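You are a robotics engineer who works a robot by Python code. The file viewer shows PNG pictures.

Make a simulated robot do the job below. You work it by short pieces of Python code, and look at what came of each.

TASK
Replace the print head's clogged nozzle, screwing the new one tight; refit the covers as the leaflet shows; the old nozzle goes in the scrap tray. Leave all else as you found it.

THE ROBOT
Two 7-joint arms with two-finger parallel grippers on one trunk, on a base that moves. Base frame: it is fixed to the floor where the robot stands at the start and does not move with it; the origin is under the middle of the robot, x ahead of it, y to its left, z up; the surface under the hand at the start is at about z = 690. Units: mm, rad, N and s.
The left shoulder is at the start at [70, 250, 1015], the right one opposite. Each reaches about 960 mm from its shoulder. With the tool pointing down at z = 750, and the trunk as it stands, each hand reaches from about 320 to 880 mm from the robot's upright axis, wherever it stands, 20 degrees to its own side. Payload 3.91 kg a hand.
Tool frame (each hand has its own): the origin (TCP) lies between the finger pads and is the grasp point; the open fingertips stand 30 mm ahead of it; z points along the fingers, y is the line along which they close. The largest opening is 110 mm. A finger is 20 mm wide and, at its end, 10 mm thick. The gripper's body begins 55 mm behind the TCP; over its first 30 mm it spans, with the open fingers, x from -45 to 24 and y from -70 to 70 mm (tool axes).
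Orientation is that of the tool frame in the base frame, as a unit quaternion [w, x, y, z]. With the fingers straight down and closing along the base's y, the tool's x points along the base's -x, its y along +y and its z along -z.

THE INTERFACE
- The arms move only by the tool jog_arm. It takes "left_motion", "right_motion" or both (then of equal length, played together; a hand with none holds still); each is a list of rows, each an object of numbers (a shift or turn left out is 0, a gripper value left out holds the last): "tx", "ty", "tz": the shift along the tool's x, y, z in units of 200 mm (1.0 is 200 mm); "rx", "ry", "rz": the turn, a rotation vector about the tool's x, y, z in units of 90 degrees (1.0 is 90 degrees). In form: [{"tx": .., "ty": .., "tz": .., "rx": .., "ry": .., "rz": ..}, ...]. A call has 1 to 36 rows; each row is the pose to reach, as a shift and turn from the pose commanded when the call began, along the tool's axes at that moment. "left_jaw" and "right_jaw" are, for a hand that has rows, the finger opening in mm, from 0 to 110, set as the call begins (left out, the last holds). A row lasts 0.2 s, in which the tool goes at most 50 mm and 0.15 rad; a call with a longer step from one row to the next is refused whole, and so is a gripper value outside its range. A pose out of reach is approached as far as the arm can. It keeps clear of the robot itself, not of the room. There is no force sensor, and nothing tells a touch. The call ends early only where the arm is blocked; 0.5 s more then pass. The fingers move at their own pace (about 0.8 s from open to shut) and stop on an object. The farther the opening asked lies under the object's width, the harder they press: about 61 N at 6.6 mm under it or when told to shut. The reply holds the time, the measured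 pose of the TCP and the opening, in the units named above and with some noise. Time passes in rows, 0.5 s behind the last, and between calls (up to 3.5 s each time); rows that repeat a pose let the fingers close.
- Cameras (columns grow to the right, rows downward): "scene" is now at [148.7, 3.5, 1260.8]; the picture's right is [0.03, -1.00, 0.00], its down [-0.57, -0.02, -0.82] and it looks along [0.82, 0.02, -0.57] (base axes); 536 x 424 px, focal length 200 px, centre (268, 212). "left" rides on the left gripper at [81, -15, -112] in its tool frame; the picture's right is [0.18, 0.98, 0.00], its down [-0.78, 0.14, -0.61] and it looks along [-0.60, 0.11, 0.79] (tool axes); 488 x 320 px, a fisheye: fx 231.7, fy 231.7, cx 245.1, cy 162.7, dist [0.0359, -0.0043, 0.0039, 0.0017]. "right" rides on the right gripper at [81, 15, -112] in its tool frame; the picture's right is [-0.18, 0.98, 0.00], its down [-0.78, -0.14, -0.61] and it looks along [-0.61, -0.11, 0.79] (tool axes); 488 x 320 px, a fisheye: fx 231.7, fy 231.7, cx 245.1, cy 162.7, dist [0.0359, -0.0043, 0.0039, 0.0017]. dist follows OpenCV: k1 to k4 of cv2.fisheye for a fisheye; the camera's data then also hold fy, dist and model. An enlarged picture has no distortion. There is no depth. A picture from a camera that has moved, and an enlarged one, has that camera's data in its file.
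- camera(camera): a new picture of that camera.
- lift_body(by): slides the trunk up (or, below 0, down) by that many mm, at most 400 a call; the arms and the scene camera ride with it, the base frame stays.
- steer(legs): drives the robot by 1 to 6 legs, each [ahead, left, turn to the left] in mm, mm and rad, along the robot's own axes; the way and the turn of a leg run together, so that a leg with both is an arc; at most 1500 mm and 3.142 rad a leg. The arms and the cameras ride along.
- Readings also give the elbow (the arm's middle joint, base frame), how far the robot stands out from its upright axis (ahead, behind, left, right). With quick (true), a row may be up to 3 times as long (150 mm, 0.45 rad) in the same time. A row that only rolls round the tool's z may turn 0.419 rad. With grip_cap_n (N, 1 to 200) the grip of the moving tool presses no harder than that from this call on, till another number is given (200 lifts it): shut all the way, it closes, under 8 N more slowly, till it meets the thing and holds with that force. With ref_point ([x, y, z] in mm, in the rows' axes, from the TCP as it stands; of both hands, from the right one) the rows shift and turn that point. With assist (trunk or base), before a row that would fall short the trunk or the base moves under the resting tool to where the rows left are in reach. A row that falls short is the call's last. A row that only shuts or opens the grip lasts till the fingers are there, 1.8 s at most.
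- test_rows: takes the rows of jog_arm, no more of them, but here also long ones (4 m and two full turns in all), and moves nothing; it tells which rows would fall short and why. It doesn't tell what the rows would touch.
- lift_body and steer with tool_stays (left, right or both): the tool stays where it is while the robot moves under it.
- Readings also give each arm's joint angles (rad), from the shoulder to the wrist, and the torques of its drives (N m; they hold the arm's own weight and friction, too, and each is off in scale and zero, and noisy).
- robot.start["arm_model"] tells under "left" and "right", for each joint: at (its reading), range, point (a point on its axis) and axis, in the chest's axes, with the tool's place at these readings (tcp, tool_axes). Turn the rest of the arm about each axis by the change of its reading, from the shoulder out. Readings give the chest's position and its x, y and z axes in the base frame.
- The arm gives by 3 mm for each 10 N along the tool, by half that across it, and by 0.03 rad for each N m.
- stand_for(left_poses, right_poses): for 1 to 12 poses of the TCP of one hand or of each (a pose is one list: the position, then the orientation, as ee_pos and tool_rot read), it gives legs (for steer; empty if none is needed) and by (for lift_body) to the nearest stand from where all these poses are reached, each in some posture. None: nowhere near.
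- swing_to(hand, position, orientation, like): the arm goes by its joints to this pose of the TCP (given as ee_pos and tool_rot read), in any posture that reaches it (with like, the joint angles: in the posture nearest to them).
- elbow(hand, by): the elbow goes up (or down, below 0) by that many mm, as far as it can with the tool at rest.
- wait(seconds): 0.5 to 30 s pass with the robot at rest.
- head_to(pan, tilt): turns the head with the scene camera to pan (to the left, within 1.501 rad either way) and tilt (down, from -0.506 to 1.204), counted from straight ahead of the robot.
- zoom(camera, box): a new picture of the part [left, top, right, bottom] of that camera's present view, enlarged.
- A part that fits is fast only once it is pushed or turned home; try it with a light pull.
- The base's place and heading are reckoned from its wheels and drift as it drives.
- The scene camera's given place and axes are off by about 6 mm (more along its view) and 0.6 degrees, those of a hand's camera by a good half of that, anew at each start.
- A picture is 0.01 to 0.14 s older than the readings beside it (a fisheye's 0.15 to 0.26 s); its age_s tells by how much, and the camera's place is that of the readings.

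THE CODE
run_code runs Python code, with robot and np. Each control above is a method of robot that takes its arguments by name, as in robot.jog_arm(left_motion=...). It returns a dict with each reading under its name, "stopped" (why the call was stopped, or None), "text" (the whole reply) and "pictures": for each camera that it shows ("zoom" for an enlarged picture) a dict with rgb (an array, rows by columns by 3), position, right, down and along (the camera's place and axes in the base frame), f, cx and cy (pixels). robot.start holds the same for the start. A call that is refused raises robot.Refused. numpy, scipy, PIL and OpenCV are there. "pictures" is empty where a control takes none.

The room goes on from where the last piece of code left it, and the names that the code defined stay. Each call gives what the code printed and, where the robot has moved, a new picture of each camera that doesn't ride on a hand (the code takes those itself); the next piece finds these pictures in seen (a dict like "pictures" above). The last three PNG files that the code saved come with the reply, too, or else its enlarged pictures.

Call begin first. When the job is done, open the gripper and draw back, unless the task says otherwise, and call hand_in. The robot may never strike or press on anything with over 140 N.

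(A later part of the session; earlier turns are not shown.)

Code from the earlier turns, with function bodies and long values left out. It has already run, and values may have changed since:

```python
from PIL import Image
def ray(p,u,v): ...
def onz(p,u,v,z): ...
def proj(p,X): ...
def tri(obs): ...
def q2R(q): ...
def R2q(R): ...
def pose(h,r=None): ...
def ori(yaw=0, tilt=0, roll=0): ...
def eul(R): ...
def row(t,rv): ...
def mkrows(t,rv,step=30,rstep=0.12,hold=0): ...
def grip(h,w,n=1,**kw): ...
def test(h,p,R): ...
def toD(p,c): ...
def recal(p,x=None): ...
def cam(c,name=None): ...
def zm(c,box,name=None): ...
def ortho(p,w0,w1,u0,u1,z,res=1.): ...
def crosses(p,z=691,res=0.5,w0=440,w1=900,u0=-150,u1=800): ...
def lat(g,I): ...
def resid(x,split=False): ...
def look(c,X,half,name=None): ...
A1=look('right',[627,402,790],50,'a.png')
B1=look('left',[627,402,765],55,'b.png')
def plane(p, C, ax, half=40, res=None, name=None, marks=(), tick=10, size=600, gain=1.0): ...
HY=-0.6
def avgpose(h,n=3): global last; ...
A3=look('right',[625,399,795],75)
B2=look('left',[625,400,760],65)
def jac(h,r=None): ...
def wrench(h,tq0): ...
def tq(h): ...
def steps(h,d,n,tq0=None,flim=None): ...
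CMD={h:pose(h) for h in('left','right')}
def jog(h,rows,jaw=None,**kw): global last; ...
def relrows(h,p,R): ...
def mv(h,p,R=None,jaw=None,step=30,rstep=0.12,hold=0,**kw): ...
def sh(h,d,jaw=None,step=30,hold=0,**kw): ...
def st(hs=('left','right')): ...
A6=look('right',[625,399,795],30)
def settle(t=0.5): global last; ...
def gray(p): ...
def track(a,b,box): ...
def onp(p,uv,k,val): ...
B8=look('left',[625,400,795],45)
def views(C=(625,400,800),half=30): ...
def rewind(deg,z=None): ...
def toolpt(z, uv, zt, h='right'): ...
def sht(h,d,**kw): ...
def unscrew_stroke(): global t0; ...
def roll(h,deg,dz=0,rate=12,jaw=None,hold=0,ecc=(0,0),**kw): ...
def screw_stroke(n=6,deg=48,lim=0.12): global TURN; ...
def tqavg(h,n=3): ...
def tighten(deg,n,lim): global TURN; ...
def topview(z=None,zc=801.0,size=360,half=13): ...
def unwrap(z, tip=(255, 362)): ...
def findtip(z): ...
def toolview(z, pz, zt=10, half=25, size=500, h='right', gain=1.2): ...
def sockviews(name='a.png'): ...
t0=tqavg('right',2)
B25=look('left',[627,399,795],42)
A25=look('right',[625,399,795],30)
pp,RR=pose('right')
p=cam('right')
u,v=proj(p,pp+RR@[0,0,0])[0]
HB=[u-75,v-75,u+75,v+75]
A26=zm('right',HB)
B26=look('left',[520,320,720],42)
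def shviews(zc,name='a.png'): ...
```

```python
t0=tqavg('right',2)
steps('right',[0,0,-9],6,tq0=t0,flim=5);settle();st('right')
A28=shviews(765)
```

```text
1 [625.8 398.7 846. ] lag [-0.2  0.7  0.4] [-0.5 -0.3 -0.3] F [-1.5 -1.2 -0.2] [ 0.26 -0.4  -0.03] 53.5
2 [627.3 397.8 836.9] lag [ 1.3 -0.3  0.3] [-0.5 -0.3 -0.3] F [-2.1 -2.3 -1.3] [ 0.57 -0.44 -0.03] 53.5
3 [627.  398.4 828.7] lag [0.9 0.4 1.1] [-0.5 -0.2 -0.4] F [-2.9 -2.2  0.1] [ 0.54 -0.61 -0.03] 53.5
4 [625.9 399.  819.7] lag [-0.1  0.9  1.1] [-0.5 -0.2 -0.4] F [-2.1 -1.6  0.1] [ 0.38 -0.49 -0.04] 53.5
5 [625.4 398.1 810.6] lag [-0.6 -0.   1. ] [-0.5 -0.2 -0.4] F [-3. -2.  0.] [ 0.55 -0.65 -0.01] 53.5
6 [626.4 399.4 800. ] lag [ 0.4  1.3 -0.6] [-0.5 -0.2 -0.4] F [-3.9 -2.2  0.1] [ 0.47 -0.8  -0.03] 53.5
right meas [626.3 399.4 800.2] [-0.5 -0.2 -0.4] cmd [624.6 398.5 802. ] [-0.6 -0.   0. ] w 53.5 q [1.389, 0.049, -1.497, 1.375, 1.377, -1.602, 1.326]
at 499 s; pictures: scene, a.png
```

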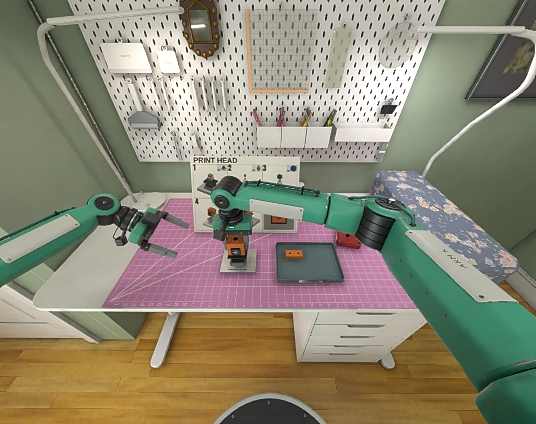

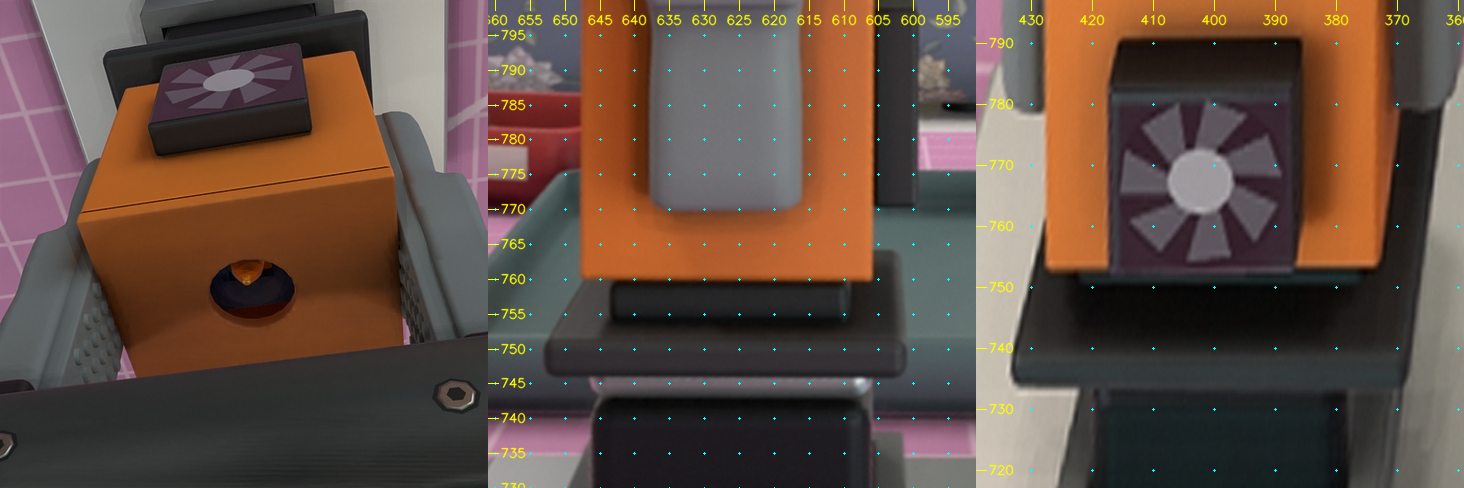

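```python
steps('right',[0,0,-1.5],11,tq0=t0,flim=14);settle();st('right')
A29=shviews(765)
```

```text
1 [627.7 400.  798.3] lag [ 1.4  0.6 -0.4] [-0.5 -0.2 -0.4] F [-1.6 -0.5 -0.2] [ 0.2  -0.38  0.01] 53.5
2 [627.7 399.  797.2] lag [ 1.4 -0.4  0. ] [-0.5 -0.2 -0.4] F [-2.1 -1.4 -0.3] [ 0.36 -0.49  0.02] 53.5
3 [626.3 398.8 797. ] lag [-0.  -0.5  1.3] [-0.5 -0.  -0.4] F [-1.5  0.5 -1.1] [ 0.11 -0.37  0.01] 53.5
4 [625.7 398.3 794.6] lag [-0.6 -1.1  0.4] [-0.4 -0.1 -0.2] F [-3.2 -1.6  0.1] [ 0.45 -0.69 -0.  ] 53.5
5 [626.4 397.8 794.5] lag [ 0.1 -1.6  1.8] [-0.4 -0.1 -0.2] F [-1.7 -0.6 -0.8] [ 0.18 -0.38 -0.02] 53.5
6 [625.5 397.2 792.5] lag [-0.8 -2.1  1.3] [-0.5 -0.3 -0.4] F [-1.6 -1.7 -0.5] [ 0.63 -0.81 -0.02] 53.5
7 [625.5 397.2 792.5] lag [-0.8 -2.1  2.8] [-0.5 -0.3 -0.4] F [ 1.7  1.  -3. ] [-0.21 -0.24  0.07] 53.5
8 [625.5 397.2 792.5] lag [-0.8 -2.1  4.3] [-0.5 -0.2 -0.4] F [ 0.8  2.4 -6.2] [-0.34 -0.1  -0.  ] 53.5
9 [625.5 397.2 792.5] lag [-0.8 -2.1  5.8] [-0.5 -0.2 -0.4] F [ 0.4  2.6 -9.2] [-0.3  -0.15  0.03] 53.5
10 [625.5 397.2 792.5] lag [-0.8 -2.1  7.3] [-0.5 -0.2 -0.4] F [ -0.1   2.3 -11. ] [-0.16 -0.33  0.01] 53.5
11 [625.5 397.2 792.5] lag [-0.8 -2.1  8.8] [-0.5 -0.2 -0.4] F [  0.8   2.3 -12.3] [-0.01 -0.22  0.03] 53.5
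right meas [625.5 397.2 792.5] [-0.5 -0.2 -0.4] cmd [624.6 398.5 785.5] [-0.6 -0.   0. ] w 53.5 q [1.377, 0.049, -1.499, 1.368, 1.368, -1.595, 1.319]
at 504 s; pictures: scene, a.png
```

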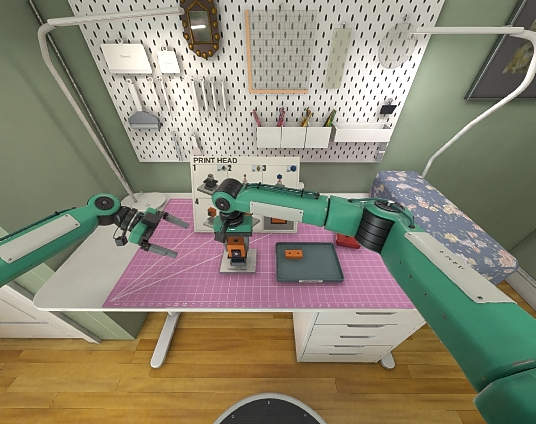

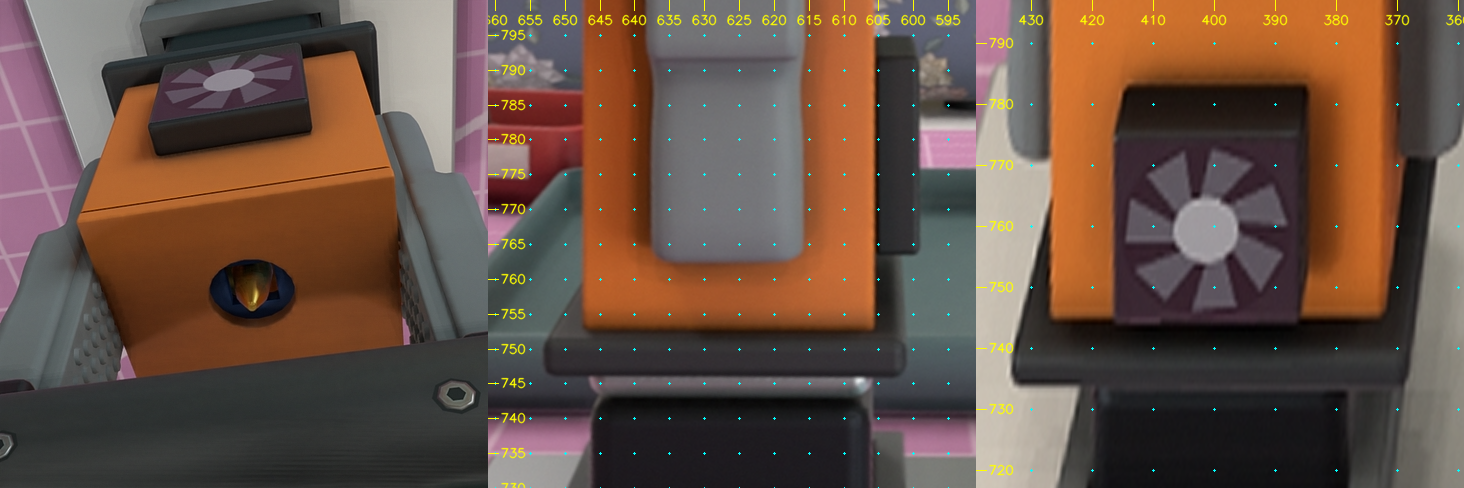

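```python
mv('right',[624.6,398.5,792.8],step=2,hold=1)
p_=look('left',[627,399,765],42)
for i in range(4):
    sh('right',[0,0,0.8],hold=1);T=tqavg('right',2)
    q_=look('left',[627,399,765],42)
    c=proj(p_,np.array([626,426,762.]))[0];f=proj(p_,np.array([626,432,742.]))[0]
    d1,_=track(p_,q_,[c[0]-115,c[1]-25,c[0]+115,c[1]+60])
    print(CMD['right'][0][2].round(1),pose('right')[0].round(1),wrench('right',t0)[:3].round(1),'shroud px',d1.round(1))
A30=shviews(765)
```

```text
793.6 [625.5 397.2 792.5] [-3.6 -1.4  0.1] shroud px [ 0.8 -1.1]
794.4 [625.5 397.2 792.5] [-1.9 -0.5  2.7] shroud px [ 0.6 -0.9]
795.2 [625.5 397.2 792.5] [-3.9 -2.1  4.1] shroud px [ 0.2 -0.1]
796.0 [625.5 397.2 792.5] [-2.8 -0.9  4.1] shroud px [0.1 0.1]
at 509 s; pictures: scene, a.png
```

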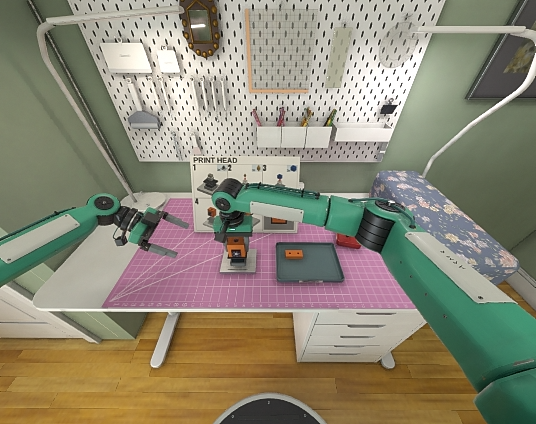

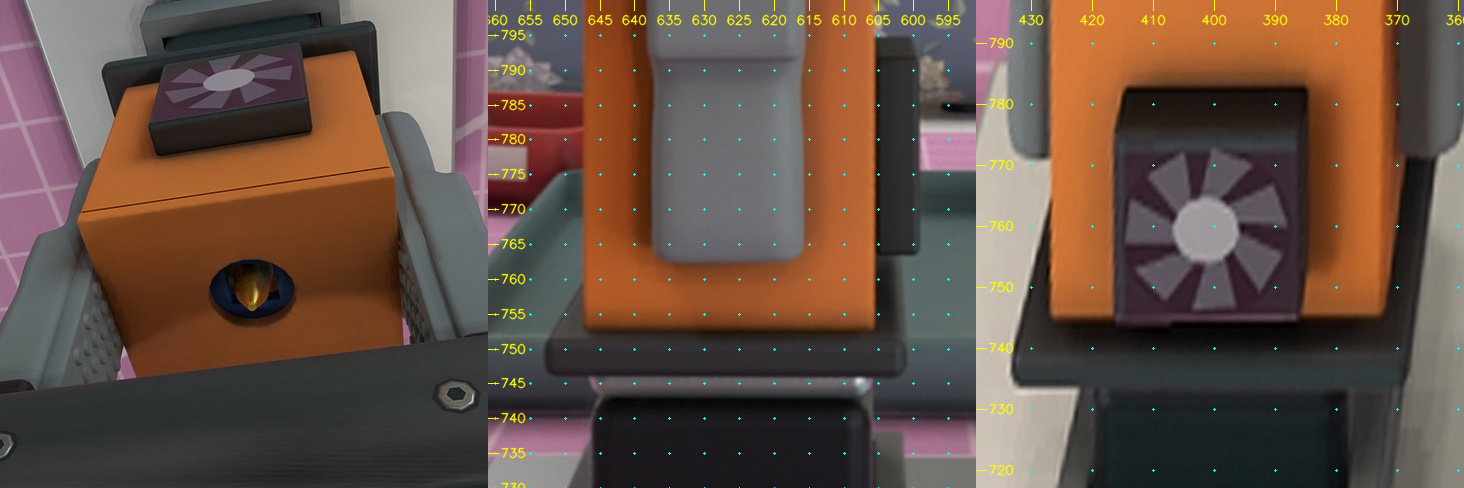

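```python
mv('right',[624.6,398.5,790],step=2,hold=1)
mv('right',[624.6,398.5,793],step=2,hold=1)
grip('right',80,n=4)
mv('right',[624.6,398.5,890],step=12)
mv('right',[600,400,890],ori(0),jaw=110,hold=1);settle();st()
A31=look('right',[627,402,790],50)
B31=look('left',[627,402,765],55)
Image.fromarray(np.hstack([A1['rgb'],A31['rgb']])).save('a.png')
Image.fromarray(np.hstack([plane(B1,[627,426,760],'u',65),plane(B31,[627,426,760],'u',65)])).save('b.png')
mv('right',[560,100,930],step=30)
mv('left',[560,640,930],ori(-30,10),step=30);settle()
zm('scene',[205,205,375,305],'c.png');
```

```text
left meas [626.9 590.  828.7] [-89.6  55.   -0.2] cmd [625.  590.  829.6] [-90.   55.4   0. ] w 110.1 q [1.009, 1.115, -1.1, 1.646, 2.239, -1.166, -1.302]
right meas [600.3 398.7 889.7] [-0.1  0.1  0. ] cmd [600. 400. 890.] [ 0. -0. -0.] w 109.9 q [1.515, 0.066, -1.415, 1.482, 1.496, -1.712, 1.405]
at 522 s; pictures: scene, a.png, b.png, c.png
```

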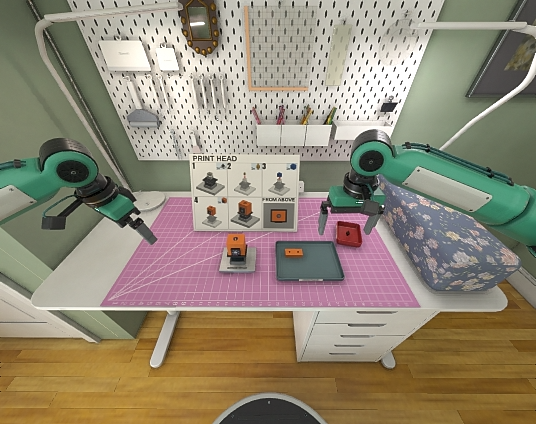

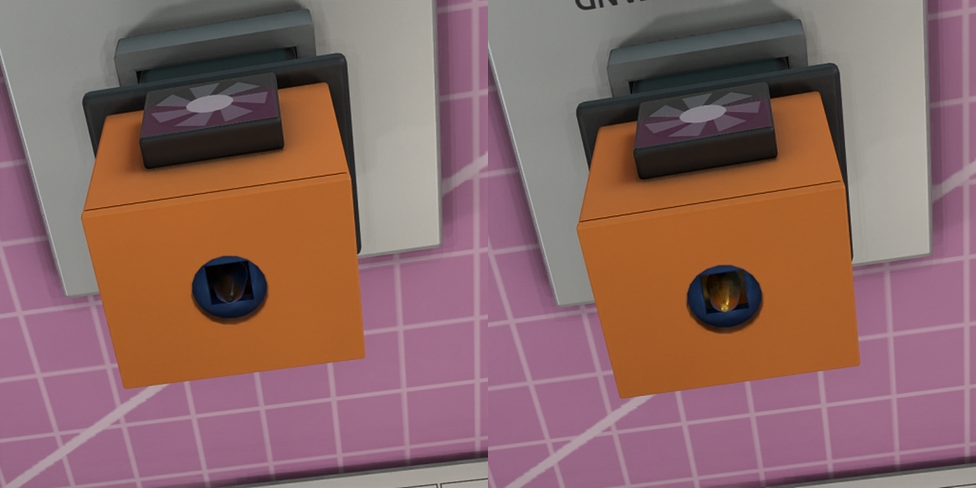

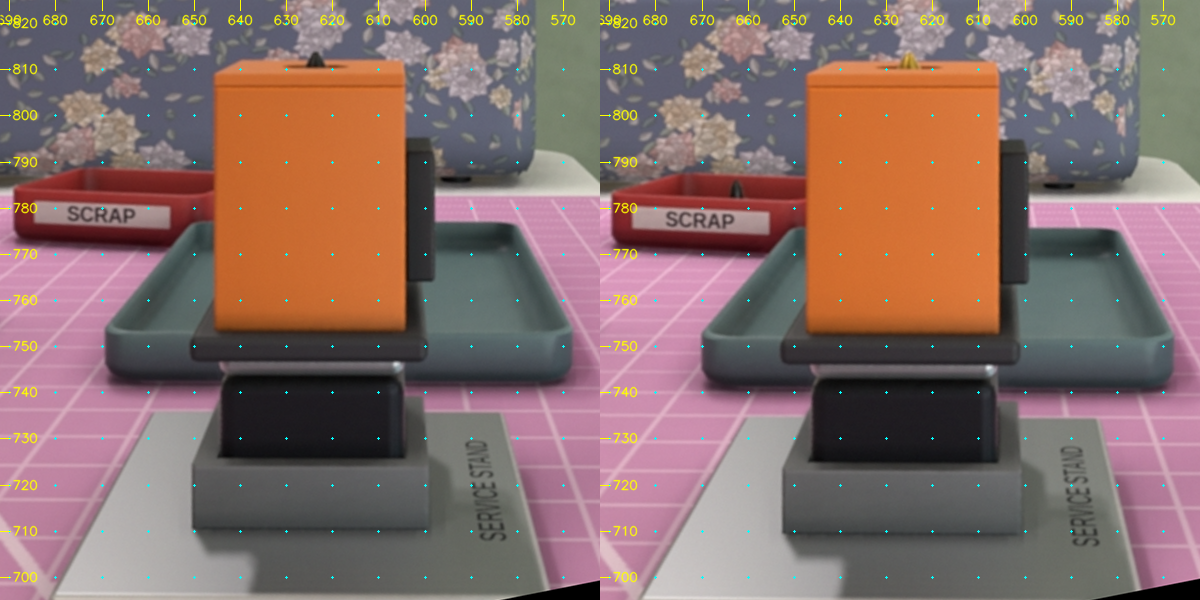

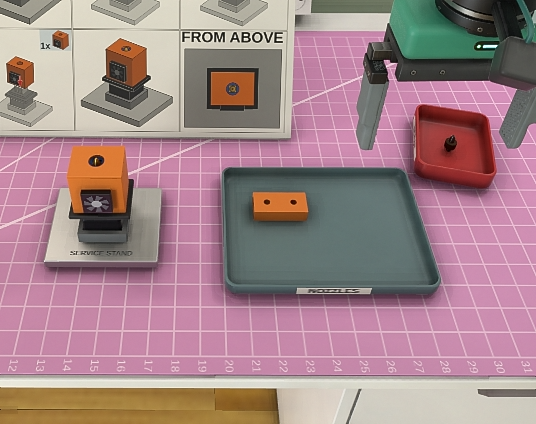

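Request:
hand_in()

```text
Handed in.
```

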